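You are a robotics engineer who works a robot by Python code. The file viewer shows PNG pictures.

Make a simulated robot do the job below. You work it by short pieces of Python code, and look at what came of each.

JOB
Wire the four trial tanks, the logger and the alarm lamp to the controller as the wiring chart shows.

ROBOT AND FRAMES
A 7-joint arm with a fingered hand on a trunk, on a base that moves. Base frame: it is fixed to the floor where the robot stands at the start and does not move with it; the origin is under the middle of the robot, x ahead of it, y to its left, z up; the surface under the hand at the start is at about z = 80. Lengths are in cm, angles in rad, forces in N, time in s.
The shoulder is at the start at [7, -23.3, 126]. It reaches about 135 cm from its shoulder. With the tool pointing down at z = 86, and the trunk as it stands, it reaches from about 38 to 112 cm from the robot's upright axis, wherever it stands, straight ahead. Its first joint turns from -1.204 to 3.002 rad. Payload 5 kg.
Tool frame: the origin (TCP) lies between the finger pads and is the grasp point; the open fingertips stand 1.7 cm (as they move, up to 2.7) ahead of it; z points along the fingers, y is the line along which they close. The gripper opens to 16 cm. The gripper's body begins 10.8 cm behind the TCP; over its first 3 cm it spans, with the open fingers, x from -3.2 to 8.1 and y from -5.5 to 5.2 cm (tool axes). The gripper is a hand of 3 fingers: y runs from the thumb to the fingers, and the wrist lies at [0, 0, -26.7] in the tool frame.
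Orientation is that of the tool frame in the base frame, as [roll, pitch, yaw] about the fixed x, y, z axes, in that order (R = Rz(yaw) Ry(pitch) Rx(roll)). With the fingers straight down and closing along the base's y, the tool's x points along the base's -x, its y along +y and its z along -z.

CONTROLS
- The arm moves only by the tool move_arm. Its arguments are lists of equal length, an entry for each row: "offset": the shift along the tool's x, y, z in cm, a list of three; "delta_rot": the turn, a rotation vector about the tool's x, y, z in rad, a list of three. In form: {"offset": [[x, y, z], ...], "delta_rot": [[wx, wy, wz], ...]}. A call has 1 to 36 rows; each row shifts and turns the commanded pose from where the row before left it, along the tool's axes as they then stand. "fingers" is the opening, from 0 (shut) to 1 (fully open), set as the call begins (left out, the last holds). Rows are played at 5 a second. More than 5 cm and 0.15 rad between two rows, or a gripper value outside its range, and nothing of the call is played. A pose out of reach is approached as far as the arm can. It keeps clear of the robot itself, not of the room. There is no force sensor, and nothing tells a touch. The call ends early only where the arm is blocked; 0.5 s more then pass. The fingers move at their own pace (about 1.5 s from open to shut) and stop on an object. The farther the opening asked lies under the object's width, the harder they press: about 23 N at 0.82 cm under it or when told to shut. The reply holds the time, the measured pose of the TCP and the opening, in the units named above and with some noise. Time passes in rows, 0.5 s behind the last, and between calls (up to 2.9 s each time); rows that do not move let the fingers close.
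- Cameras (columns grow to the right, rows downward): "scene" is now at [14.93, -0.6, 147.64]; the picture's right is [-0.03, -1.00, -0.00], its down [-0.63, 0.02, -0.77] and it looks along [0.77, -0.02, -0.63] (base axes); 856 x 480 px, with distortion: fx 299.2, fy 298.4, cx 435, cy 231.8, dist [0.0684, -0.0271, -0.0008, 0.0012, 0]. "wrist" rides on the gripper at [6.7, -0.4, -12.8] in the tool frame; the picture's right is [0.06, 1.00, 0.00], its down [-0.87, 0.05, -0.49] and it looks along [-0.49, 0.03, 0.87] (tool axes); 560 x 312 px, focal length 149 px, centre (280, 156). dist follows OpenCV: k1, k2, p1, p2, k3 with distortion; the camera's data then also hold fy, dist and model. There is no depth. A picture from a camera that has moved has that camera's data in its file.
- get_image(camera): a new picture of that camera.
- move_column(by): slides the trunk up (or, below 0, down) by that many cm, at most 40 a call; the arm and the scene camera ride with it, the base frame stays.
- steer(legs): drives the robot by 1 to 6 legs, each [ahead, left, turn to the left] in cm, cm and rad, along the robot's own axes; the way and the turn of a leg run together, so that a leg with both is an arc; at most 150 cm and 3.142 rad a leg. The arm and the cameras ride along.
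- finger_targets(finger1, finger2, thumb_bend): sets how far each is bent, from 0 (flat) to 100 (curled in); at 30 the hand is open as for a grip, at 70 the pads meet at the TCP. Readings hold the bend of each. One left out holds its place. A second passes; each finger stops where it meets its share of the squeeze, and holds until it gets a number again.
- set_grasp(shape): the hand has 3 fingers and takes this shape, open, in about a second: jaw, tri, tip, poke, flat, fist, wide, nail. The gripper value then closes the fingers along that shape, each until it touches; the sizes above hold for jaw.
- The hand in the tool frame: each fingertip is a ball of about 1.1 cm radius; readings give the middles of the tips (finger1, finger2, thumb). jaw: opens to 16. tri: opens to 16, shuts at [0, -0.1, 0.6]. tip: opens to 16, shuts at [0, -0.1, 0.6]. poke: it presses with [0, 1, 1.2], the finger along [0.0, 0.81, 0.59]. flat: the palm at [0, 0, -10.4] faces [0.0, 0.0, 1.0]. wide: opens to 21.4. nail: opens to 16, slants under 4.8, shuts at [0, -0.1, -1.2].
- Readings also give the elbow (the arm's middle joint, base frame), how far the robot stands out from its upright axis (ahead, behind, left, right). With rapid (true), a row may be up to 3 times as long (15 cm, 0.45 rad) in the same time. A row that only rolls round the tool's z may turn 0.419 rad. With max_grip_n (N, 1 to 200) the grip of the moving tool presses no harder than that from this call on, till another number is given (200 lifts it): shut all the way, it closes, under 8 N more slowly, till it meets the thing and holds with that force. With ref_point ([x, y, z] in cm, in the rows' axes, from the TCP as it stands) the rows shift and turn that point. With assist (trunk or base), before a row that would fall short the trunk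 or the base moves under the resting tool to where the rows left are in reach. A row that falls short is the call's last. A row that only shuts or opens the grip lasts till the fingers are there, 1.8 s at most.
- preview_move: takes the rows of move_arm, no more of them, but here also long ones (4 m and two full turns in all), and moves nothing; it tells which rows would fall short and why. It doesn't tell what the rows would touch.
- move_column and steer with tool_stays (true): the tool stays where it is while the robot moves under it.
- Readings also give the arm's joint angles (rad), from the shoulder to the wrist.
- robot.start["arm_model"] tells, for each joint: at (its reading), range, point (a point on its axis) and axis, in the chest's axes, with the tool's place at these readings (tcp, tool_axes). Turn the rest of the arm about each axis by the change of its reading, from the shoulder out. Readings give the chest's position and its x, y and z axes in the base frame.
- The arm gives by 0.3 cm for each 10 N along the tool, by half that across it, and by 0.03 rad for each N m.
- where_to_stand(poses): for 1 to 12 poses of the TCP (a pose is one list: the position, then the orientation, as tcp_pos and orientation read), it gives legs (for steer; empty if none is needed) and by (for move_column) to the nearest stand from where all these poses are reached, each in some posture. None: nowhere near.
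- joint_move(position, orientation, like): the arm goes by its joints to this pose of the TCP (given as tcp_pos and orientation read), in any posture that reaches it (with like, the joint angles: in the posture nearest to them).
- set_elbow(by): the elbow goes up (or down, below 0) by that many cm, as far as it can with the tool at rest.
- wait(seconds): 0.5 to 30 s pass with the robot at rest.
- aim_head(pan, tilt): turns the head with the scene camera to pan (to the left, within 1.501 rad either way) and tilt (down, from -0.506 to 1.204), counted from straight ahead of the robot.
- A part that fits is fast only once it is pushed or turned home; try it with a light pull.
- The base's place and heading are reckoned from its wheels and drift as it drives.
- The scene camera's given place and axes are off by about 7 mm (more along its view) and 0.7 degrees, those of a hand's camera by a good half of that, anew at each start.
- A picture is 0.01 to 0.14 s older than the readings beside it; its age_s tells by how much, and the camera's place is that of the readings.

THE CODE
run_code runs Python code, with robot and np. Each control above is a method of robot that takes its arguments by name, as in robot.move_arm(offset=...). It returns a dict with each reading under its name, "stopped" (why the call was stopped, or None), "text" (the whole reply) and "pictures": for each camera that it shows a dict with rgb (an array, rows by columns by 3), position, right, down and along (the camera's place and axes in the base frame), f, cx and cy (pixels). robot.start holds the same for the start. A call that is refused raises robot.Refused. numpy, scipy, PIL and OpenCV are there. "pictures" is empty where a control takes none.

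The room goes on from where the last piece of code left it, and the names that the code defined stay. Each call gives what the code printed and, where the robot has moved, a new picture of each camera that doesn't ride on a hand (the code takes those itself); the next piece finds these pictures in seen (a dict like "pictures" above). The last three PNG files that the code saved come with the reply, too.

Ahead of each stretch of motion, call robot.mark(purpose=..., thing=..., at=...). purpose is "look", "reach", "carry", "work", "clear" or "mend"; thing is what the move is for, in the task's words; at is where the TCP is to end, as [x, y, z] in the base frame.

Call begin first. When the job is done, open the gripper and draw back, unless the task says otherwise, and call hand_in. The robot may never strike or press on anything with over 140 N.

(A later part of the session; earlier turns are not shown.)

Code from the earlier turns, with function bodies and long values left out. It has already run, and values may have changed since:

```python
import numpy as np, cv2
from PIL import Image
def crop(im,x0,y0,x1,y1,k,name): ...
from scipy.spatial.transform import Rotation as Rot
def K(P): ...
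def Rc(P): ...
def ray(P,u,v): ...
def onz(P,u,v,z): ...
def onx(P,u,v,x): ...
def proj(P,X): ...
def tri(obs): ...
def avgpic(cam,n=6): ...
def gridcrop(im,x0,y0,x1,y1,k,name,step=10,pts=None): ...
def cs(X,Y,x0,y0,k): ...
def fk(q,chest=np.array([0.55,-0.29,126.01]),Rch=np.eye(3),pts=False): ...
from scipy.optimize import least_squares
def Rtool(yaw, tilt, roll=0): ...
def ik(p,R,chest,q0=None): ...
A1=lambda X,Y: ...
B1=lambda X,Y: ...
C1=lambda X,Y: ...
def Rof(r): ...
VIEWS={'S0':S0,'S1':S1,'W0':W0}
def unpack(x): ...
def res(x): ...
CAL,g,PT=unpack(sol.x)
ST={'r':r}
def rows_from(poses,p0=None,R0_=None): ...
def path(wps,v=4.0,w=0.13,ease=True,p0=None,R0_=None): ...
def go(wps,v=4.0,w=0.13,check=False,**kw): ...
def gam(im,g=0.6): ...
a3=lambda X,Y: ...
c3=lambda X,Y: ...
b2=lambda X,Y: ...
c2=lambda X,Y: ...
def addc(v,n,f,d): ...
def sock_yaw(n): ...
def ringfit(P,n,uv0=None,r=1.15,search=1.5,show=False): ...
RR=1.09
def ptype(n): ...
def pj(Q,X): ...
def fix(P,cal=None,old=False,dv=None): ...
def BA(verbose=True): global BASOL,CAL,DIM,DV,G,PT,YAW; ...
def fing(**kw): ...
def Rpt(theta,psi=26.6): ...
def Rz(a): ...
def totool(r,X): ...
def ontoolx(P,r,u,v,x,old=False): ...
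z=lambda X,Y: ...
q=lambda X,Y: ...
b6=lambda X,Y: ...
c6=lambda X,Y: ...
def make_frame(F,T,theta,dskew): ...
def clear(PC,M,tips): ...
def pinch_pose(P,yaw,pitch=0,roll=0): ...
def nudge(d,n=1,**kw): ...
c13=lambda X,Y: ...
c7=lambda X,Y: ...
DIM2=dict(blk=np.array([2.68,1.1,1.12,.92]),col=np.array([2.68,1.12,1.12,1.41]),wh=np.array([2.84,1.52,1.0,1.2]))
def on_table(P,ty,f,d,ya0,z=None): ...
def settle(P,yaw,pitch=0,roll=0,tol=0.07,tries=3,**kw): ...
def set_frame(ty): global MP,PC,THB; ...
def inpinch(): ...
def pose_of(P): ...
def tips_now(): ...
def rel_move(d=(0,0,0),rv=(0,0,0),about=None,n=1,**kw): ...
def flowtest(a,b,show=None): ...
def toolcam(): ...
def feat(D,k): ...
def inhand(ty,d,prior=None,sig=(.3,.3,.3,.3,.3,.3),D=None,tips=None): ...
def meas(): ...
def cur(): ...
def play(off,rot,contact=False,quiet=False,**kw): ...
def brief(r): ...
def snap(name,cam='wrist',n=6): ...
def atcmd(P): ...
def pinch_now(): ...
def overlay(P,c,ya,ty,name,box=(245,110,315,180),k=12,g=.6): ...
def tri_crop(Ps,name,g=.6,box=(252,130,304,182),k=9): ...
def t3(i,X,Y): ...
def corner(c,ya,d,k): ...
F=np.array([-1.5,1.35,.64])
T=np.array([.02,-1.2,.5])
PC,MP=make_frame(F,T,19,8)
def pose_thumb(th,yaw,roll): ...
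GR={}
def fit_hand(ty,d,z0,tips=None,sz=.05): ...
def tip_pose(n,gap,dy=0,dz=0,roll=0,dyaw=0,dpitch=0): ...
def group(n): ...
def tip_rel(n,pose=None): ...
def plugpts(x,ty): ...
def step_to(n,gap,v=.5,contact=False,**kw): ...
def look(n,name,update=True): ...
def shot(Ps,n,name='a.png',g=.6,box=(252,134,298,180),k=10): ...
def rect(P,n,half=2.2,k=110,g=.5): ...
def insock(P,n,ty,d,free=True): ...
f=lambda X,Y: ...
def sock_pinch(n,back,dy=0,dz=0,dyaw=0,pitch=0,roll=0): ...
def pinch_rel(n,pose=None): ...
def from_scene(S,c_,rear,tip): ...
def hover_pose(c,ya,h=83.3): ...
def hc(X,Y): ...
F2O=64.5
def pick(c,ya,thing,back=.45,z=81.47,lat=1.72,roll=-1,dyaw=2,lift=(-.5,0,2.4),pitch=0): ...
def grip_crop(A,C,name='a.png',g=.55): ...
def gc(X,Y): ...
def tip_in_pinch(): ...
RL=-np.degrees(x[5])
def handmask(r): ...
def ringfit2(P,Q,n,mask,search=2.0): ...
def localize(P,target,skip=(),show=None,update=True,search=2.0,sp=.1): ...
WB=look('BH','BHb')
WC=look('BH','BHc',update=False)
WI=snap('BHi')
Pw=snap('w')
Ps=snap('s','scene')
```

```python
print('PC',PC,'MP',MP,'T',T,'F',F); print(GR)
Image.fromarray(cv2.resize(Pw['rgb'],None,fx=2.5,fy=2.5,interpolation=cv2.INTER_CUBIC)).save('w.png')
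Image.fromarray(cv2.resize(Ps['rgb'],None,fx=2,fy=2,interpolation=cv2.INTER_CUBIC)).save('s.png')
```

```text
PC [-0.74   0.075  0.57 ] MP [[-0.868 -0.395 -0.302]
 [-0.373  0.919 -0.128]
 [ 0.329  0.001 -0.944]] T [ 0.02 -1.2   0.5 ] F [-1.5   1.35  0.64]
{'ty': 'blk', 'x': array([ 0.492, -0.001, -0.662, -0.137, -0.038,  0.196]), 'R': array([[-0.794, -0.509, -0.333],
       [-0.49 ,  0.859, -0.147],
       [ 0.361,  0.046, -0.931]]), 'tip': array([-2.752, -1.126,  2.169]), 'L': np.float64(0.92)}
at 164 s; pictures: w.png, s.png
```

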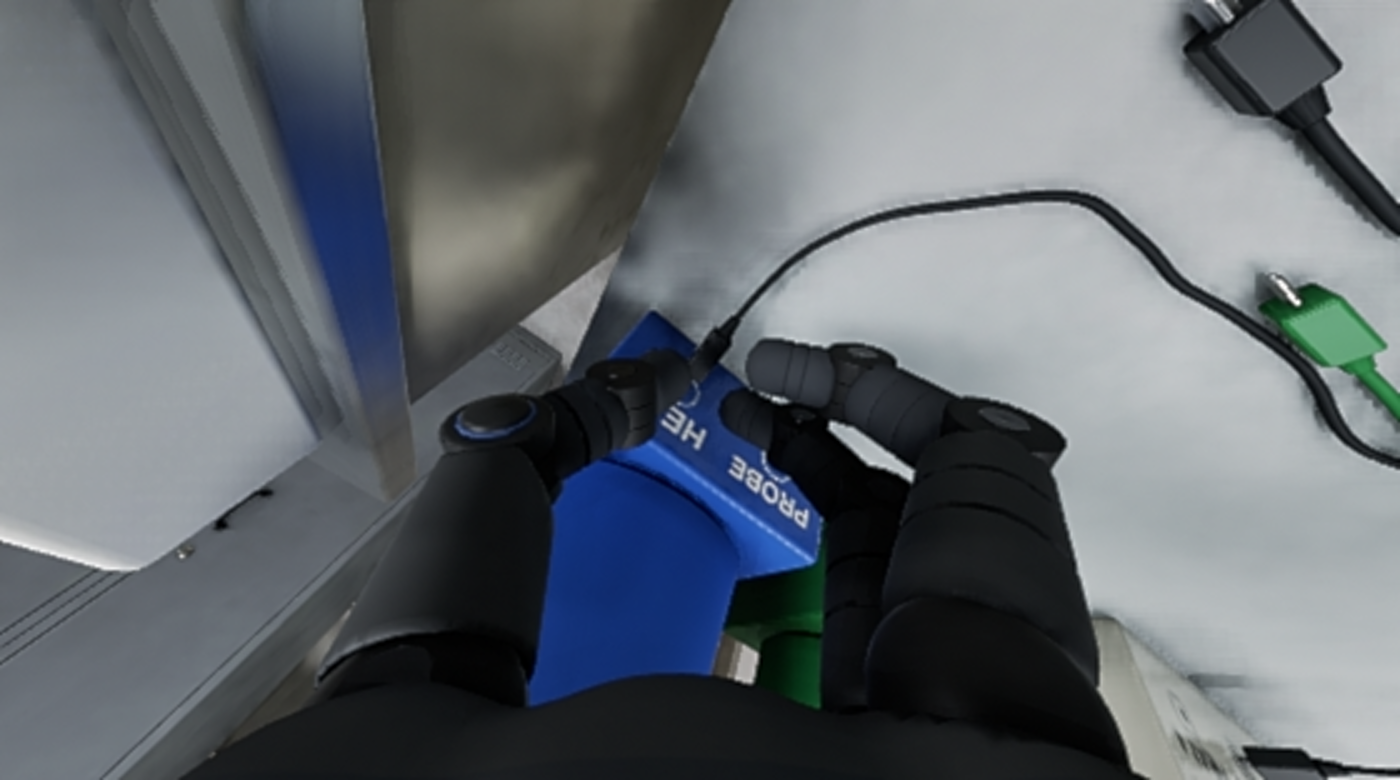

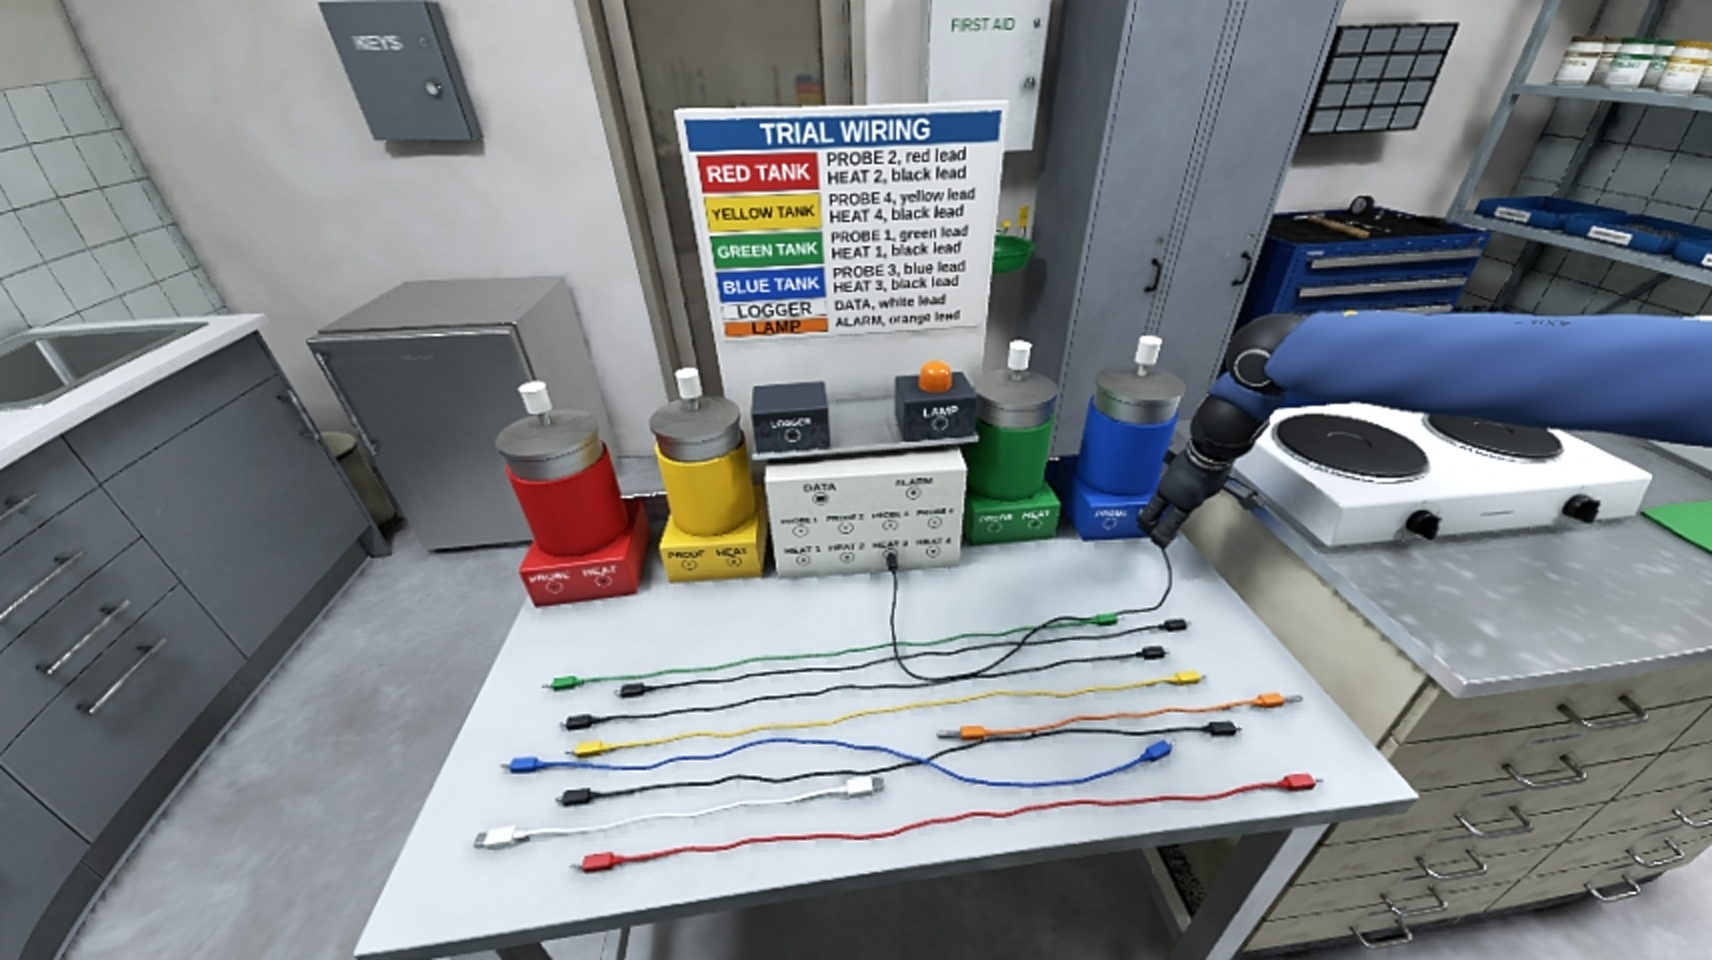

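```python
Pw=snap('w',n=12)
pose=localize(Pw,'BH',update=False)
a=gridcrop(gam(Pw['rgb'],.55),255,115,315,180,12,'a.png',step=5,pts=pj(Pw['Q'],PT['BH']))
b=gridcrop(gam(Pw['rgb'],.8),460,270,560,312,12,'b.png',step=10,pts=pj(Pw['Q'],np.array([PT['H3']+[-d,0,0] for d in (0,1,2,3,4)])))
print(pinch_rel('BH'), pinch_now(), ST['r']['fingertips'], ST['r']['bend'])
```

```text
no rings
[-3.28 -0.01  2.9 ] (array([108.323, -43.035,  86.966]), array([  5.056,   0.664, -11.454])) [[1.54, 2.74, -1.17], [-1.49, 2.22, 0.62], [-0.03, -1.24, 0.45]] [66.0, 64.0, 70.0]
at 164 s; pictures: a.png, b.png
```

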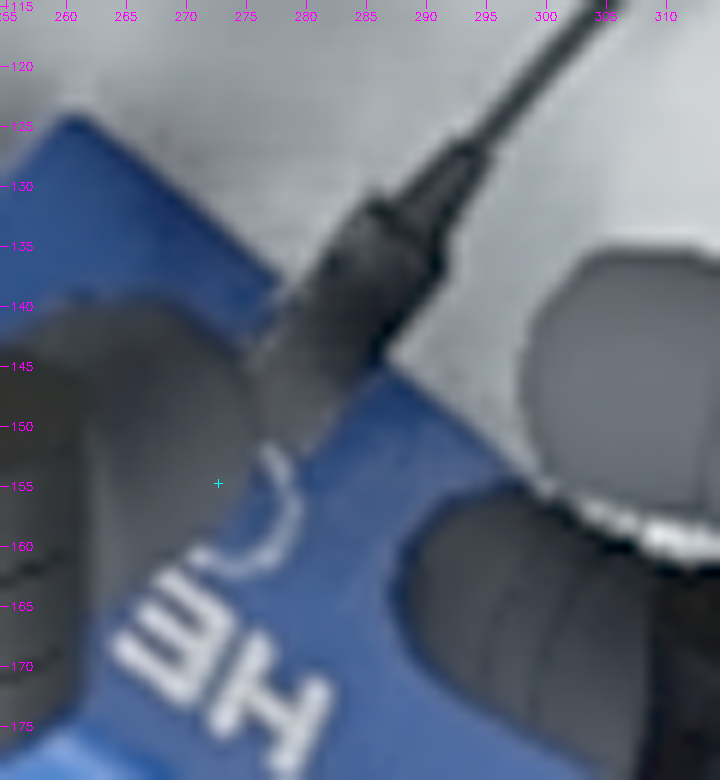

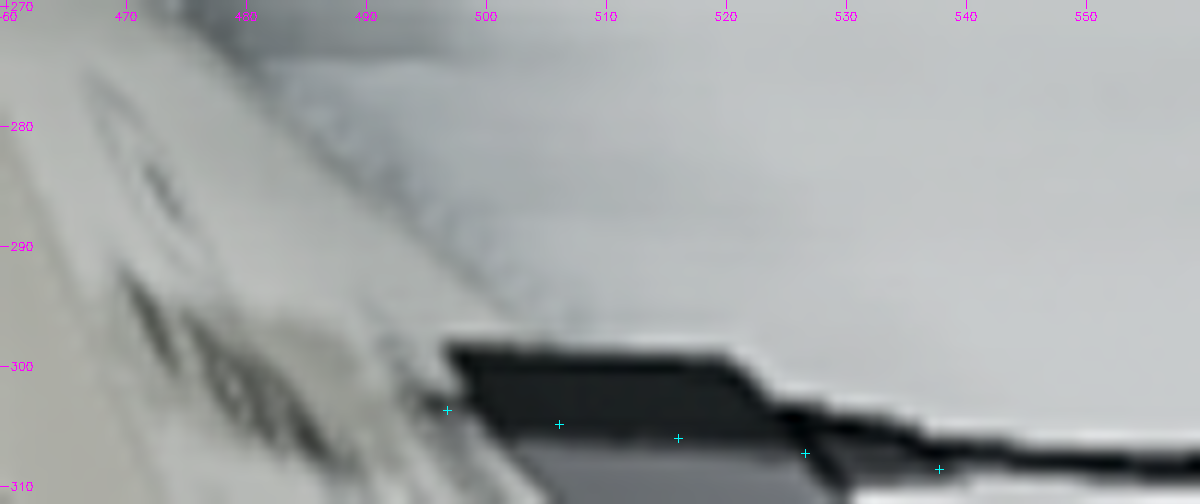

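```python
print(list(VIEWS)[-30:])
g=Pw['rgb'].astype(float); 
a=gridcrop(np.clip((g/255.)**.6*400,0,255).astype(np.uint8),265,120,305,165,20,'a.png',step=5)
```

```text
['W26', 'W27', 'S28', 'W28', 'Wh1', 'g0', 'g1', 'g2', 'Wh1b', 'Wh1c', 'Wh1d', 'H3a', 'H3b', 'H3c', 'H3d', 'H3e', 'H3f', 'H3g', 'H3i', 'p0', 'p1', 'p2', 'H3j', 'Wh2', 'BHa', 'BHb', 'BHc', 'BHi', 'w', 's']
at 164 s; pictures: a.png
```

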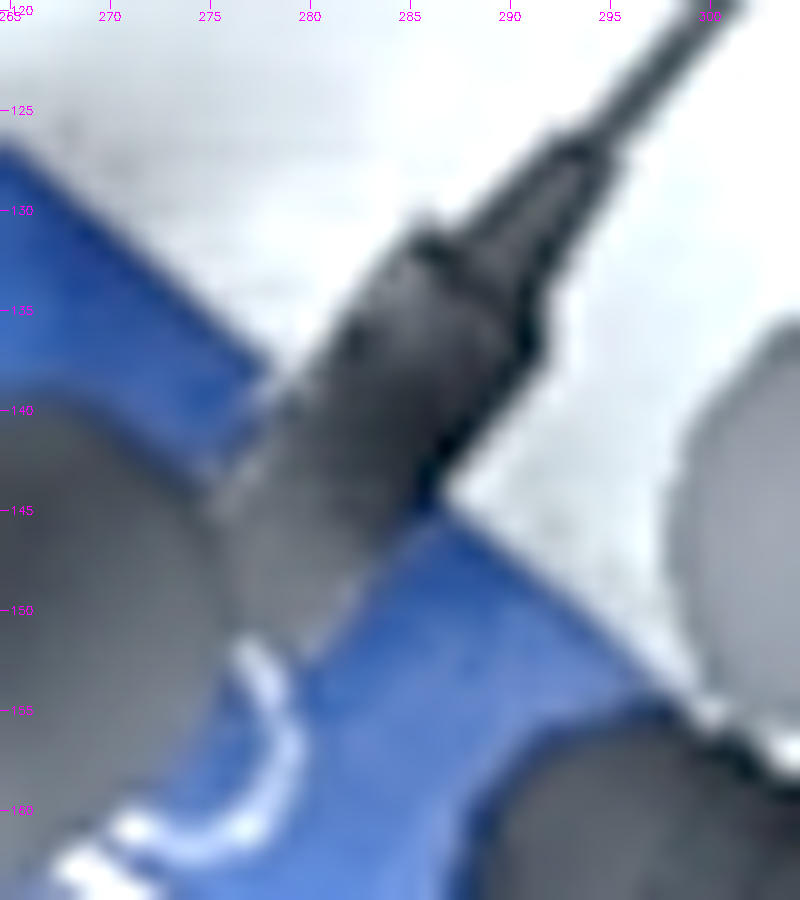

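```python
def sockpts(n,ty,x,L):
    D=DIM2[ty]; M=Rz(np.degrees(sock_yaw(n)))
    return PT[n]+((np.array(L)-[D[0]/2+x[0],0,0])@Rot.from_euler('ZYX',[x[1],-x[2],x[3]]).as_matrix().T+[0,x[4],x[5]])@M.T
def wire(a,Q,Xf,ty,x0,y0,k,col=(0,255,255)):
    D=DIM2[ty]; import itertools
    cn=list(itertools.product([-1,1],repeat=3)); U=pj(Q,Xf(np.array([feat(D,c) for c in cn])))
    f=lambda p:(int(round((p[0]-x0+.5)*k-.5)),int(round((p[1]-y0+.5)*k-.5)))
    for i,c in enumerate(cn):
        for j,d in enumerate(cn):
            if j>i and sum(np.array(c)!=np.array(d))==1: cv2.line(a,f(U[i]),f(U[j]),col if c[2]==d[2]==1 else (255,120,0),1)
    U=pj(Q,Xf(np.array([feat(D,'r'),[-D[0]/2,0,0],[D[0]/2,0,0],feat(D,'t')]))); cv2.line(a,f(U[0]),f(U[1]),(255,255,0),1); cv2.line(a,f(U[2]),f(U[3]),(255,255,0),1)
    return a
def ringdraw(a,Q,n,x0,y0,k):
    ya=sock_yaw(n); ey=np.array([-np.sin(ya),np.cos(ya),0]); th=np.linspace(0,6.283,40)
    U=pj(Q,PT[n]+RR*(np.cos(th)[:,None]*ey+np.sin(th)[:,None]*np.array([0,0,1.])))
    for p in U: cv2.circle(a,(int(round((p[0]-x0+.5)*k-.5)),int(round((p[1]-y0+.5)*k-.5))),1,(255,0,0),-1)
    return a
base=np.clip((g/255.)**.6*400,0,255).astype(np.uint8); ims=[]
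for x in [(0.65,0,0,0,0,0),(0.65,0,.3,0,0,0),(0.0,0,.0,0,0,0)]:
    a=gridcrop(base,262,120,302,168,12,None,step=5); wire(a,Pw['Q'],lambda L:sockpts('BH','blk',x,L),'blk',262,120,12); ringdraw(a,Pw['Q'],'BH',262,120,12); ims.append(a)
Image.fromarray(np.hstack(ims)).save('a.png')
ims=[]
for nm in ['BHa','BHb','BHc','BHi']:
    P=VIEWS[nm]; ims.append(gridcrop(gam(P['rgb'],.55),255,125,300,182,9,None,step=5)); print(nm,pinch_rel('BH',P['cmd']),P['r']['fingertips'],P['r']['clock'])
Image.fromarray(np.hstack(ims)).save('b.png')
```

```text
BHa [-4.11  0.05  0.71] [[1.54, 2.74, -1.17], [-1.51, 1.28, 0.27], [-0.01, -1.13, 0.52]] 158.7
BHb [-3.1   0.03  0.65] [[1.54, 2.74, -1.17], [-1.51, 1.28, 0.27], [-0.01, -1.13, 0.52]] 159.6
BHc [-2.11  0.06  0.66] [[1.54, 2.74, -1.17], [-1.56, 0.1, -0.24], [-0.03, -1.24, 0.45]] 161.1
BHi [-3.28 -0.01  2.9 ] [[1.54, 2.74, -1.17], [-1.49, 2.22, 0.62], [-0.03, -1.24, 0.45]] 163.6
at 164 s; pictures: a.png, b.png
```

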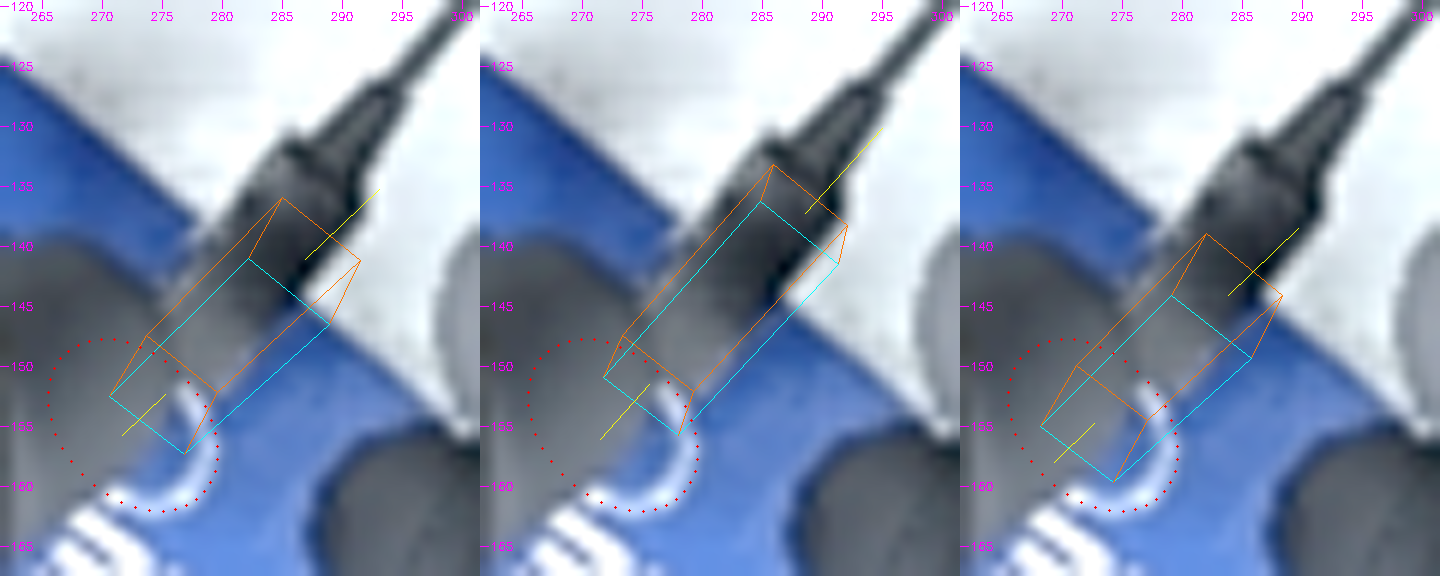

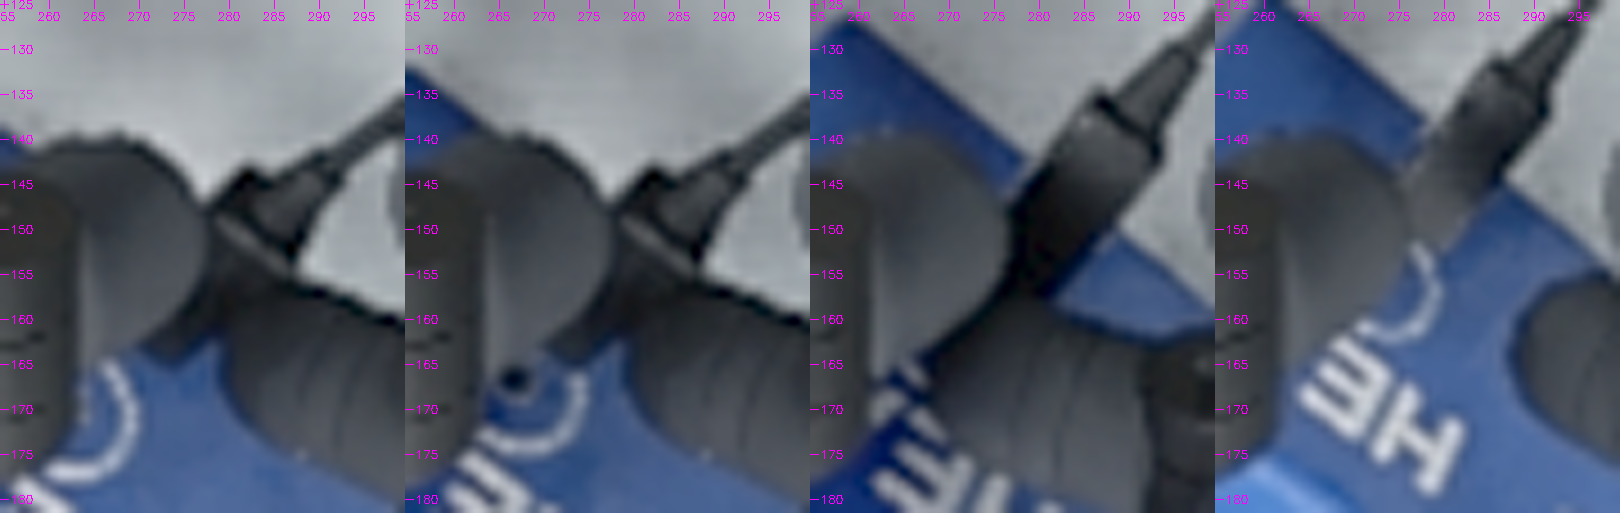

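```python
def fitfree(P,n,ty,d,x0,sig,tipx=None):
    D=DIM2[ty]; ks=list(d); uv=np.array([d[k] for k in ks]); L=np.array([feat(D,k) for k in ks])
    def res(x):
        t=(sockpts(n,ty,x,[feat(D,'t')])[0]-PT[n])@Rz(np.degrees(sock_yaw(n)))
        return np.r_[((pj(P['Q'],sockpts(n,ty,x,L))-uv)/.4).ravel(),(x-x0)/sig,[] if tipx is None else (t[0]-tipx[0])/tipx[1]]
    s=least_squares(res,np.array(x0,float)); x=s.x; sd=np.sqrt(np.diag(np.linalg.inv(s.jac.T@s.jac)))
    t=(sockpts(n,ty,x,[feat(D,'t'),[0,0,0],feat(D,'r')])-PT[n])@Rz(np.degrees(sock_yaw(n)))
    print('gap %.2f'%x[0],'ypr',np.degrees(x[1:4]).round(1),np.degrees(sd[1:4]).round(1),'off',x[4:].round(2),'tip,c,r',t.round(2).tolist(),'res',(s.fun[:2*len(ks)]*.4).round(1)); return x
ims=[]
for tx in (0,.15):
    x=fitfree(Pw,'BH','blk',{(-1,-1,1):(285.5,131.3),(-1,1,1):(291.6,137),(1,1,1):(279.8,152.8),'r':(294,126.7)},np.array([.7,0,.6,0,0,-.5]),np.array([1,.3,.6,.3,.5,1]),(tx,.03))
    a=gridcrop(base,262,120,302,168,14,None,step=5); wire(a,Pw['Q'],lambda L:sockpts('BH','blk',x,L),'blk',262,120,14); ringdraw(a,Pw['Q'],'BH',262,120,14); ims.append(a)
P=VIEWS['BHc']; localize(P,'BH',update=False)
x2=fitfree(P,'BH','blk',{(-1,-1,1):(286,135),(-1,1,1):(293.2,141.5),'r':(296.3,130.5)},np.array([.7,0,.6,0,0,-.5]),np.array([1,.3,.6,.3,.5,1]),(.1,.05))
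a=gridcrop(gam(P['rgb'],.5),262,120,302,168,14,None,step=5); wire(a,P['Q'],lambda L:sockpts('BH','blk',x2,L),'blk',262,120,14); ringdraw(a,P['Q'],'BH',262,120,14); ims.append(a)
Image.fromarray(np.hstack(ims)).save('a.png')
```

```text
gap 0.91 ypr [ 1.9 42.2  2.9] [1.6 3.  6.5] off [-0.01  0.25] tip,c,r [[0.0, -0.01, 0.25], [-1.66, -0.07, -1.26], [-3.53, -0.13, -2.96]] res [ 0.1  0.2  0.4 -0.6 -0.3  0.2 -0.1  0.1]
gap 0.72 ypr [ 2.4 40.   3. ] [1.6 3.4 6.7] off [ 0.03 -0.08] tip,c,r [[0.15, 0.03, 0.05], [-1.57, -0.04, -1.4], [-3.5, -0.12, -3.02]] res [ 0.1  0.3  0.3 -0.5 -0.3  0.2 -0.1  0. ]
no rings
gap 0.79 ypr [-3.5 38.8  9.4] [3.6 3.4 6.5] off [-0.15 -0.07] tip,c,r [[0.1, -0.15, 0.01], [-1.65, -0.04, -1.4], [-3.62, 0.08, -2.98]] res [ 0.2  0.3 -0.2 -0.2  0.  -0.1]
at 164 s; pictures: a.png
```

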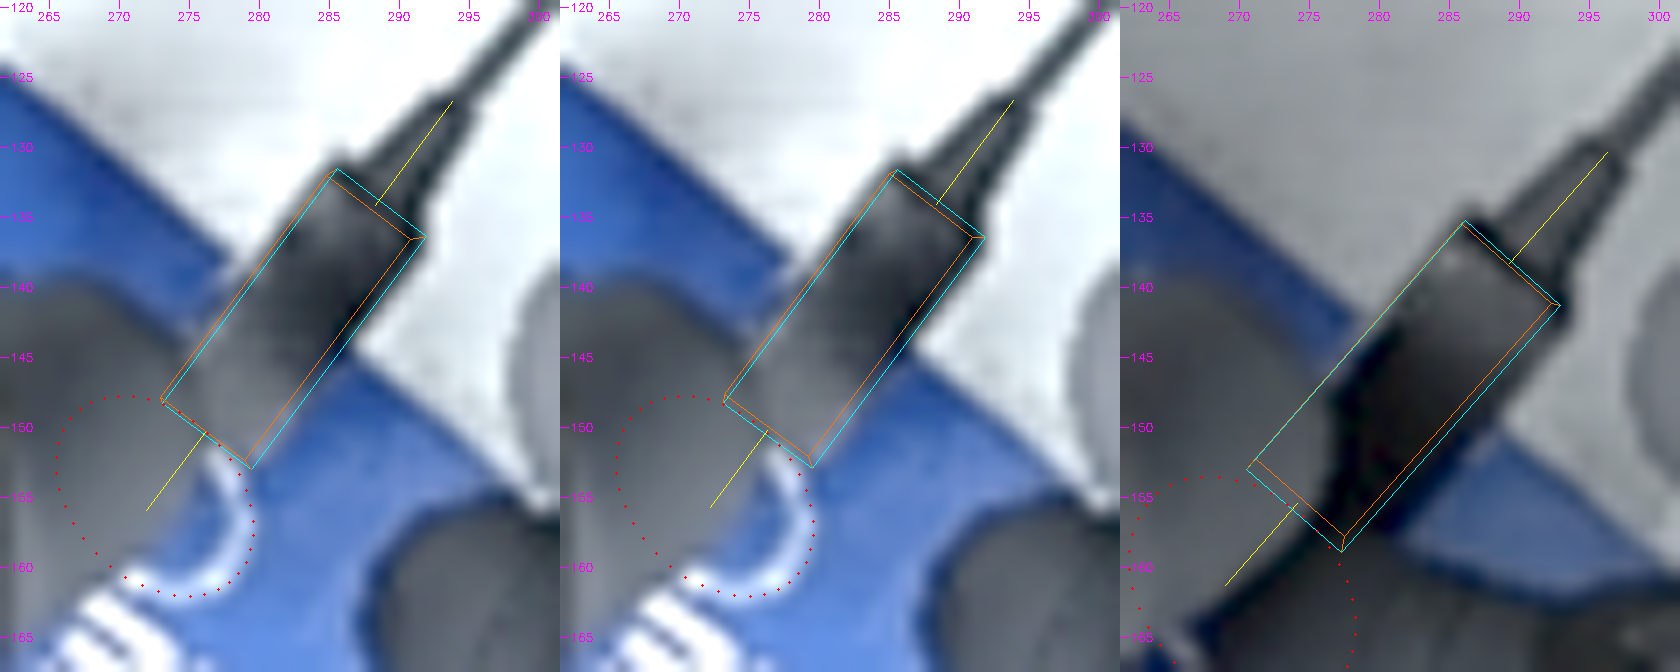

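```python
Q=fix(atcmd(Pw)); 
print(Q['position'], pj(Q,PT['H3']),pj(Q,PT['H4']),pj(Q,PT['P4']))
ims=[]
for x in [(0.65,0,0,0.24,0,0)]:
    a=gridcrop(gam(Pw['rgb'],.8),465,272,545,312,18,None,step=5); wire(a,Q,lambda L:sockpts('H3','blk',x,L),'blk',465,272,18); ringdraw(a,Q,'H3',465,272,18); ringdraw(a,Q,'H4',465,272,18); ims.append(a)
Image.fromarray(np.vstack(ims)).save('a.png')
ims=[]
for nm in ['H3a','H3b','H3c','H3d','H3e','H3f','H3g','H3i','p0','p1','p2','H3j']:
    P=VIEWS[nm]; a=gridcrop(gam(P['rgb'],.5),255,125,305,182,8,None,step=10); cv2.putText(a,nm,(200,50),0,.8,(255,0,0),2); ims.append(a); print(nm,pinch_rel('H3',P['cmd']),P['r']['fingertips'],P['r']['clock'])
Image.fromarray(np.vstack([np.hstack(ims[i:i+4]) for i in (0,4,8)])).save('b.png')
```

```text
[ 97.322 -45.295  97.716] [[496.763 303.702]] [[473.579 284.838]] [[500.37  341.891]]
H3a [-4.12 -0.02  0.77] [[1.54, 2.74, -1.17], [-1.52, 1.26, 0.4], [-0.04, -1.2, 0.47]] 129.0
H3b [-2.89  0.02  0.62] [[1.54, 2.74, -1.17], [-1.52, 1.26, 0.4], [-0.04, -1.2, 0.47]] 129.9
H3c [-2.25  0.03  0.64] [[1.54, 2.74, -1.17], [-1.52, 1.25, 0.41], [-0.04, -1.12, 0.47]] 131.0
H3d [-1.85  0.03  0.64] [[1.54, 2.74, -1.17], [-1.46, 1.25, 0.53], [-0.04, -1.12, 0.47]] 131.7
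H3e [-2.78 -0.    0.47] [[1.54, 2.74, -1.17], [-1.47, 1.29, 0.3], [-0.04, -1.12, 0.47]] 132.6
H3f [-2.5  -0.06  0.59] [[1.54, 2.74, -1.17], [-1.51, 1.21, 0.34], [-0.04, -1.12, 0.47]] 133.1
H3g [-1.5  -0.    0.64] [[1.54, 2.74, -1.17], [-1.51, 1.31, 0.46], [0.03, -0.61, 0.3]] 134.4
H3i [-1.77 -0.    4.31] [[1.54, 2.74, -1.17], [-1.47, 2.72, 0.56], [-0.03, -2.1, 0.5]] 137.4
p0 [-4.34 -0.1  -0.01] [[1.54, 2.74, -1.17], [-1.47, 2.72, 0.56], [0.04, -2.36, 0.51]] 139.2
p1 [-4.4  -0.05 -0.01] [[1.54, 2.74, -1.17], [-1.44, 0.32, 0.12], [-0.09, -1.34, 0.62]] 140.4
p2 [-3.75 -0.1   0.  ] [[1.54, 2.74, -1.17], [-1.46, 0.59, 0.07], [-0.05, -1.17, 0.4]] 141.5
H3j [ -4.98 -10.98   4.06] [[1.54, 2.74, -1.17], [-1.59, 2.34, 0.56], [0.04, -2.01, 0.5]] 145.6
at 164 s; pictures: a.png, b.png
```

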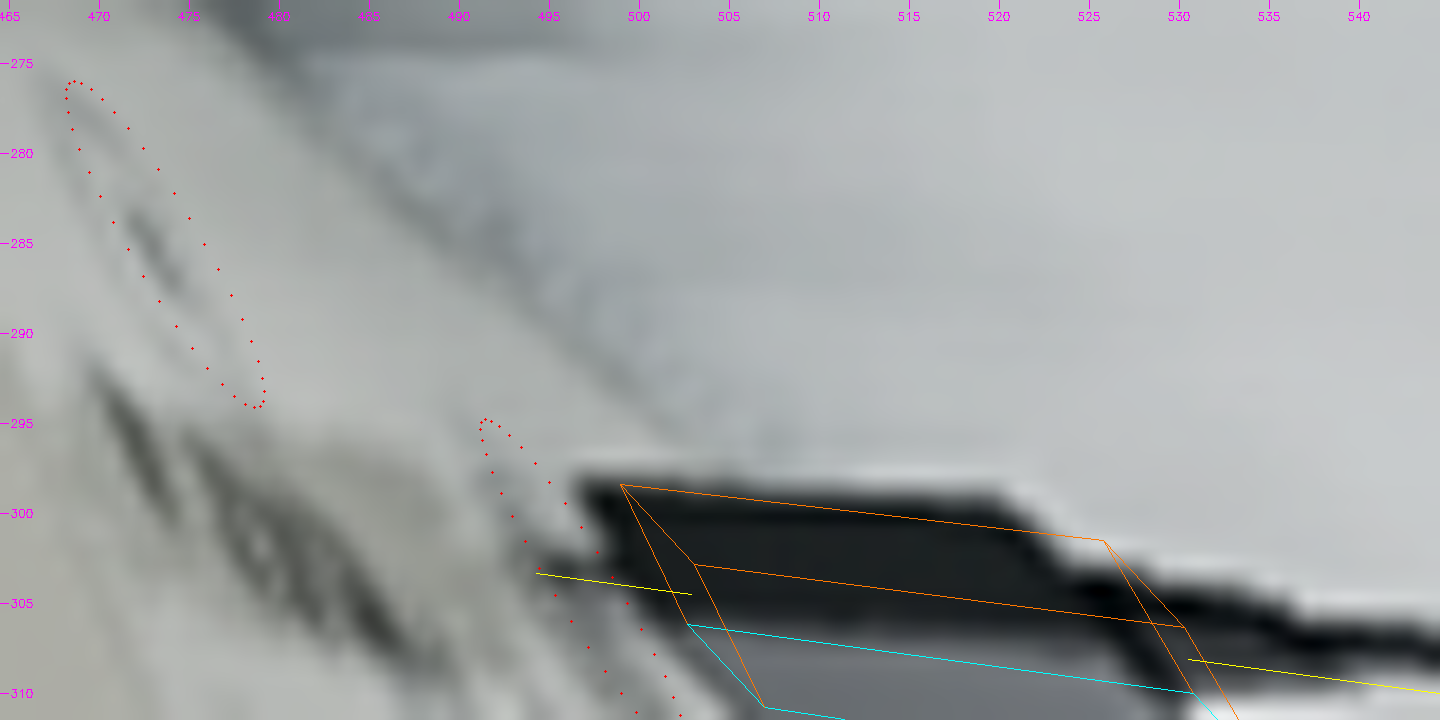

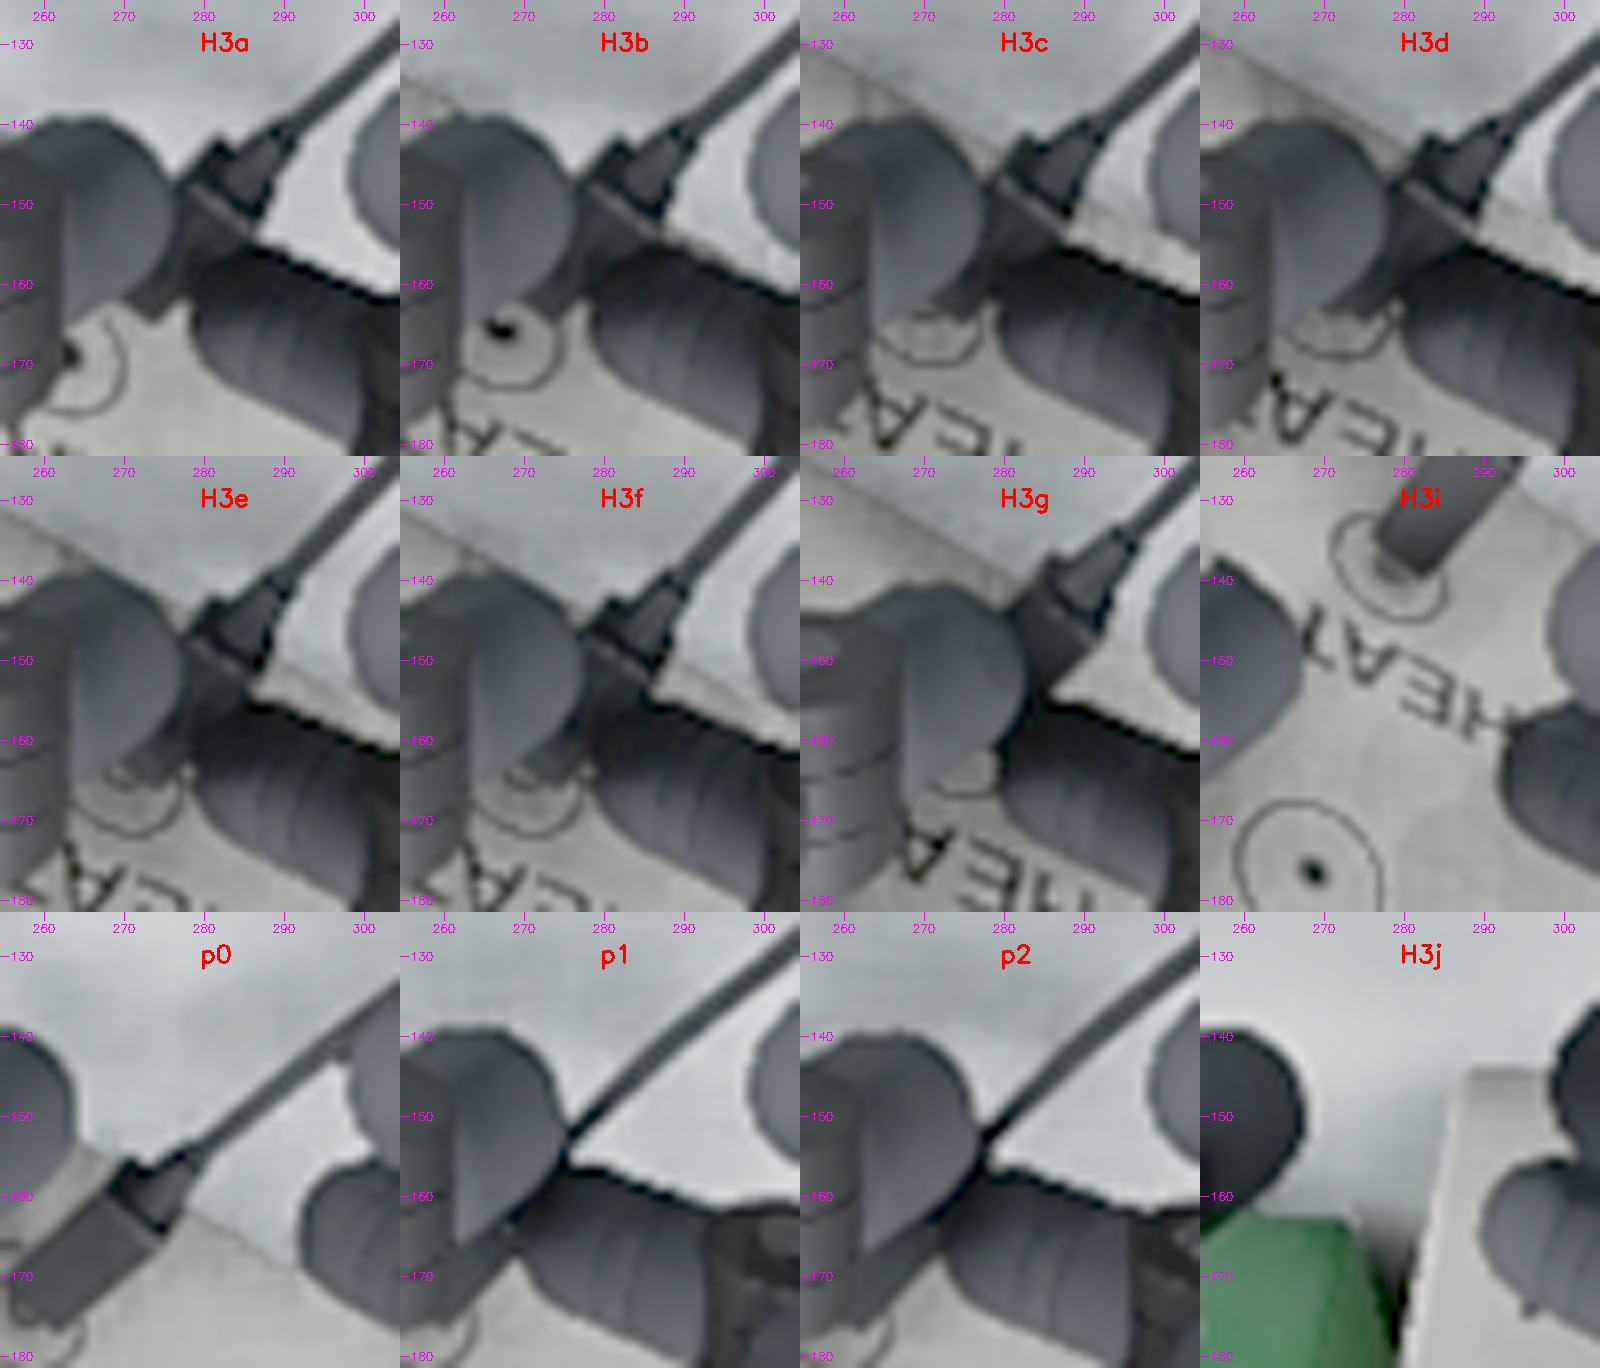

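```python
Pv=dict(Pw); Pv['Q']=Q
d={(1,-1,-1):(496.3,297.9),(-1,-1,-1):(520.7,298.9),(-1,-1,1):(526,307.3),(1,-1,1):(501.7,306.3)}
ims=[]
for sig in ([1,.4,.02,.4,.05,.05],[1,.02,.4,.4,.05,.05],[1,.4,.4,.4,.05,.05]):
    x=fitfree(Pv,'H3','blk',d,np.array([.6,0,0,.2,0,0]),np.array(sig))
a=gridcrop(gam(Pw['rgb'],.6),485,290,560,312,18,None,step=5); wire(a,Q,lambda L:sockpts('H3','blk',x,L),'blk',485,290,18); ringdraw(a,Q,'H3',485,290,18)
b=gridcrop(gam(Pw['rgb'],.45),485,290,560,312,18,None,step=5)
Image.fromarray(np.vstack([a,b])).save('a.png')
Ps=snap('s','scene',12); QS=fix(Ps)
a=gridcrop(Ps['rgb'],432,268,462,302,20,None,step=5); b=a.copy(); wire(a,QS,lambda L:sockpts('H3','blk',x,L),'blk',432,268,20); ringdraw(a,QS,'H3',432,268,20); c=b.copy(); wire(c,QS,lambda L:sockpts('H3','blk',(.65,0,0,.24,0,0),L),'blk',432,268,20)
Image.fromarray(np.hstack([b,a,c])).save('b.png')
ims=[]
for nm,bx in (('H3i',(262,105,312,150)),('p0',(243,140,293,185))):
    ims.append(gridcrop(gam(VIEWS[nm]['rgb'],.6),*bx,14,None,step=5))
Image.fromarray(np.hstack(ims)).save('c.png')
```

```text
gap 0.63 ypr [13.2  1.2  4.6] [2.  0.9 2.9] off [-0.01 -0.02] tip,c,r [[0.28, 0.06, -0.02], [-1.91, -0.46, -0.07], [-4.37, -1.03, -0.12]] res [ 0.6 -0.  -0.2 -0.3  0.1  0.5 -0.5 -0. ]
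gap 0.41 ypr [ 0.5  6.6 10.8] [1.1 0.8 3.1] off [0.02 0.04] tip,c,r [[0.5, 0.02, 0.1], [-1.73, 0.0, -0.16], [-4.25, -0.02, -0.45]] res [-0.2  0.2 -0.1 -0.4  0.9 -0.1 -0.7 -0.1]
gap 0.56 ypr [10.   3.1  6.2] [3.  1.4 3.1] off [0.   0.01] tip,c,r [[0.35, 0.07, 0.02], [-1.86, -0.33, -0.1], [-4.35, -0.76, -0.23]] res [ 0.4  0.1 -0.2 -0.4  0.3  0.2 -0.5  0. ]
at 164 s; pictures: a.png, b.png, c.png
```

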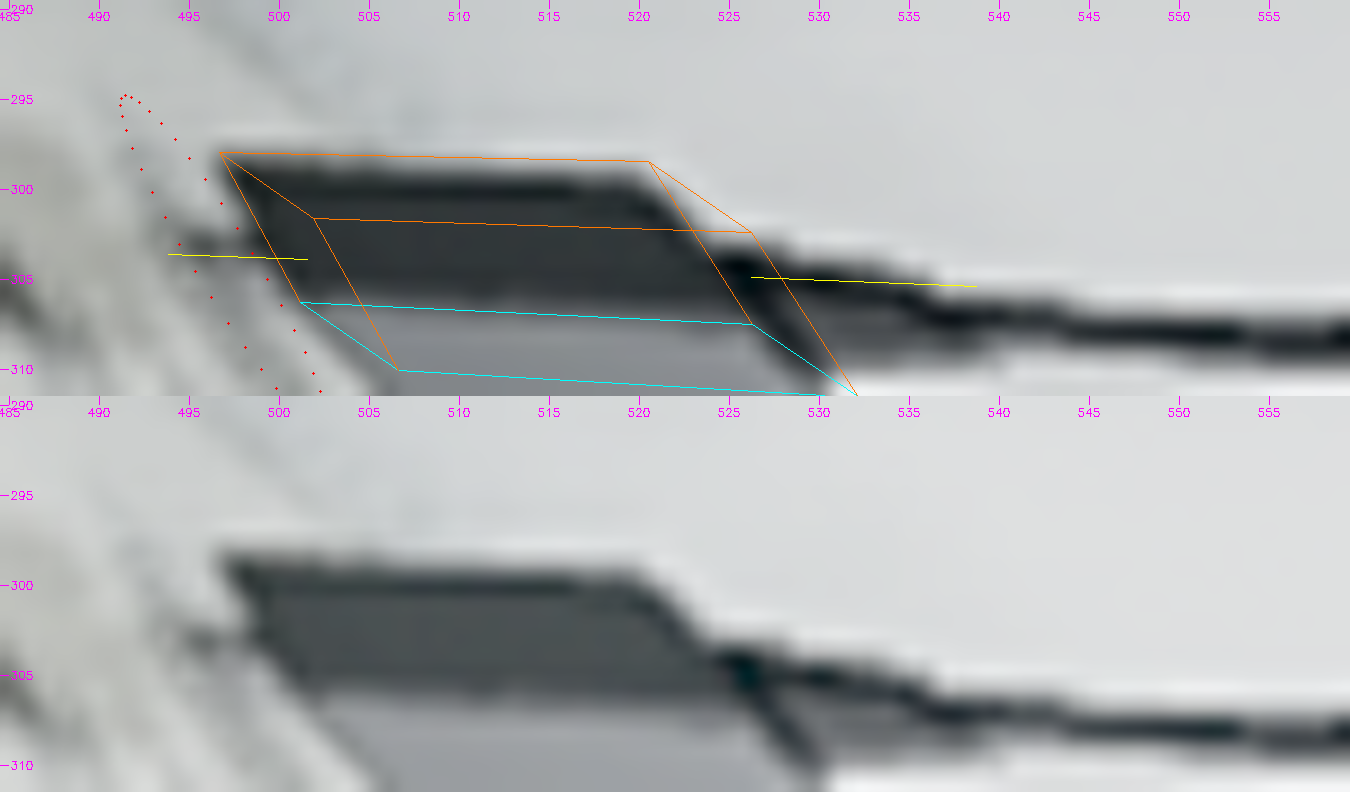

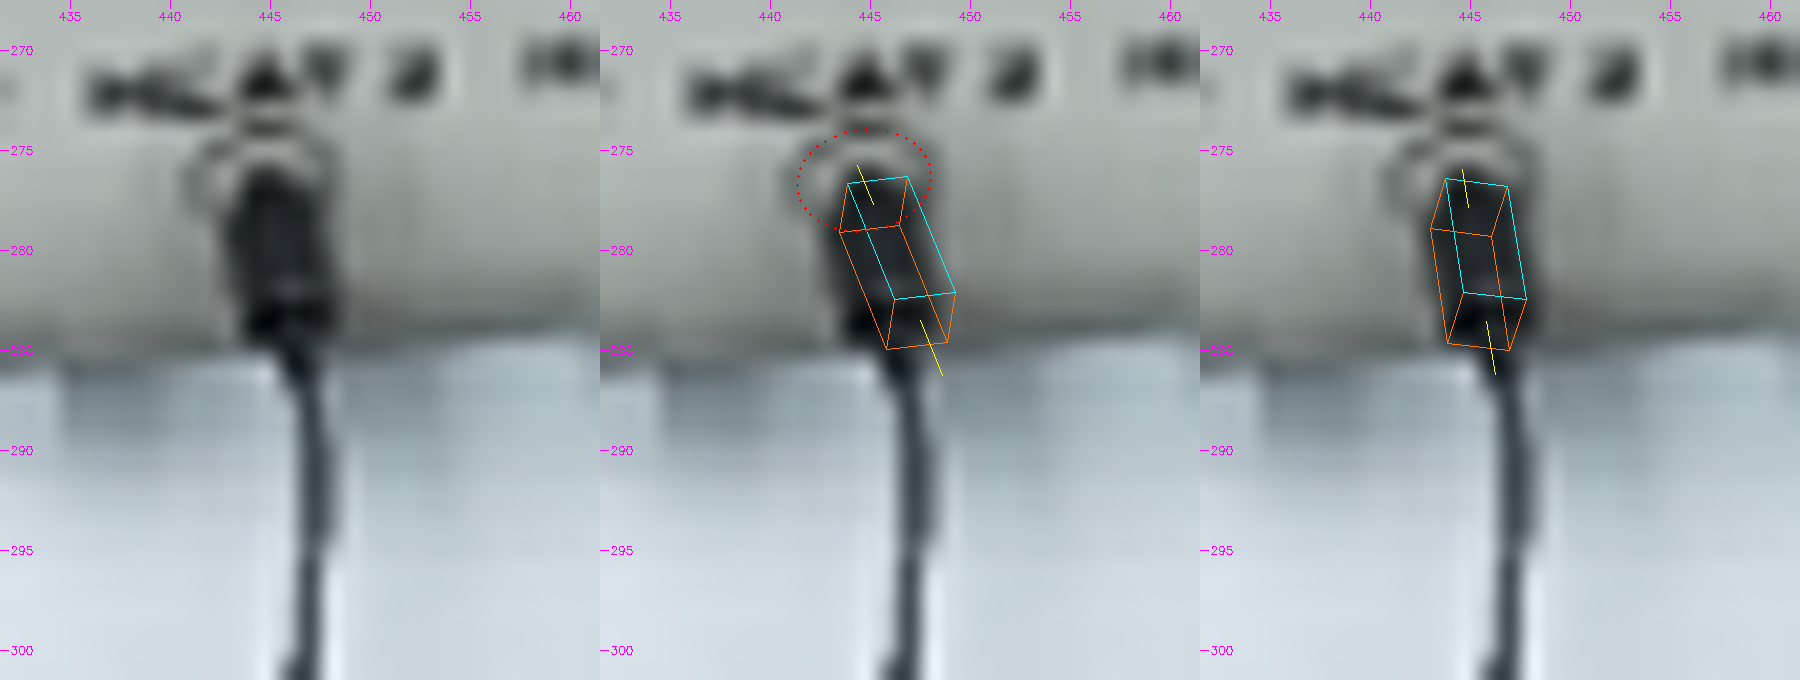

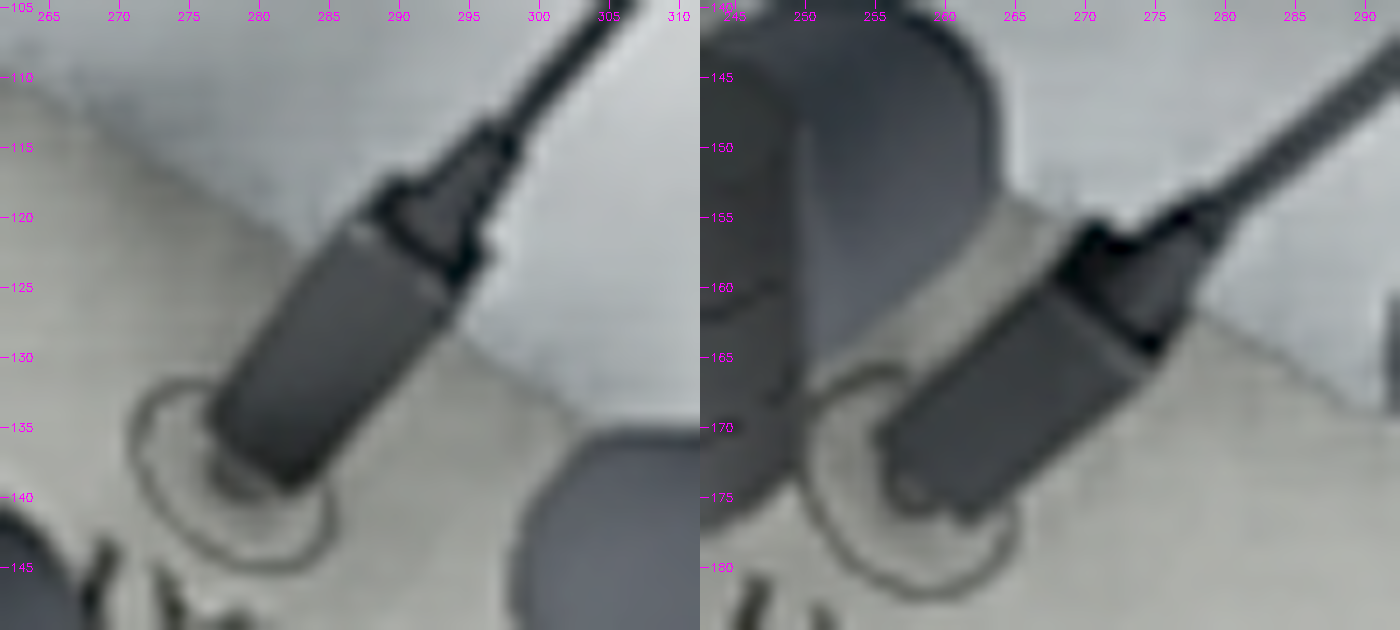

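```python
Q=Pw['Q']
# top front edge of the base and foot of the cylinder, from the wrist picture
e1=onx(Q,245,183,PT['BH'][0]); e2=onx(Q,326,225,PT['BP'][0]); print('base top edge',e1.round(1),e2.round(1))
zt=(e1[2]+e2[2])/2
pts=np.array([onz(Q,u/2.5,v/2.5,zt) for u,v in [(610,461),(650,474),(690,497),(720,525),(736,555),(738,580),(570,470)]]); print(pts.round(1))
s=least_squares(lambda x:np.linalg.norm(pts[:-1,:2]-x[:2],axis=1)-x[2],[118,-40,6]); print(s.x.round(2),s.fun.round(2))
for nm,uv in dict(bluetop=(567,213),lidfront=(569,201),knob=(574,170)).items():
    print(nm,onx(QS,*uv,113.5 if nm!='knob' else 118.5).round(1))
gridcrop(Ps['rgb'],500,150,660,290,6,'a.png',step=10)
print(robot.start['arm_model'].keys() if hasattr(robot.start['arm_model'],'keys') else '')
print(ST['r']['text'])
```

```text
base top edge [111.6 -44.3  89.8] [112.  -32.9  88.3]
[[113.4 -44.2  89. ]
 [112.3 -42.4  89. ]
 [112.1 -40.3  89. ]
 [112.7 -38.1  89. ]
 [114.4 -35.9  89. ]
 [116.7 -34.1  89. ]
 [116.5 -45.4  89. ]]
[118.97 -40.6    6.76] [-0.12  0.1   0.13 -0.02 -0.21  0.12]
bluetop [113.5 -37.3 101.9]
lidfront [113.5 -36.9 106.1]
knob [118.5 -39.2 113.9]
dict_keys(['at', 'range', 'point', 'axis', 'slides', 'tcp', 'tool_axes'])
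clock: 163.6
tcp_pos: [107.66, -43.42, 87.49]
orientation: [-2.81, 0.231, -2.572]
grip_width: 3.14
shape: fingers
bend: [66.0, 64.0, 70.0]
fingertips: [[1.54, 2.74, -1.17], [-1.49, 2.22, 0.62], [-0.03, -1.24, 0.45]]
joint angles: [1.864, 1.082, -2.096, 1.658, -1.066, -0.225, 0.016]
elbow: [58.09, -55.95, 132.88]
trunk travel left (down, up): [-65.0, 29.0]
robot x, y, heading: [22.12, 14.81, 0.006]
stands out: [88.2, 28.0, 28.0, 81.4]
chest position: [22.64, 14.27, 125.94]
chest axes: [[1.0, 0.0035, -0.0041], [-0.0035, 1.0, 0.0057], [0.0041, -0.0057, 1.0]]
head pan, tilt: [-0.129, 0.559]
at 164 s; pictures: a.png
```

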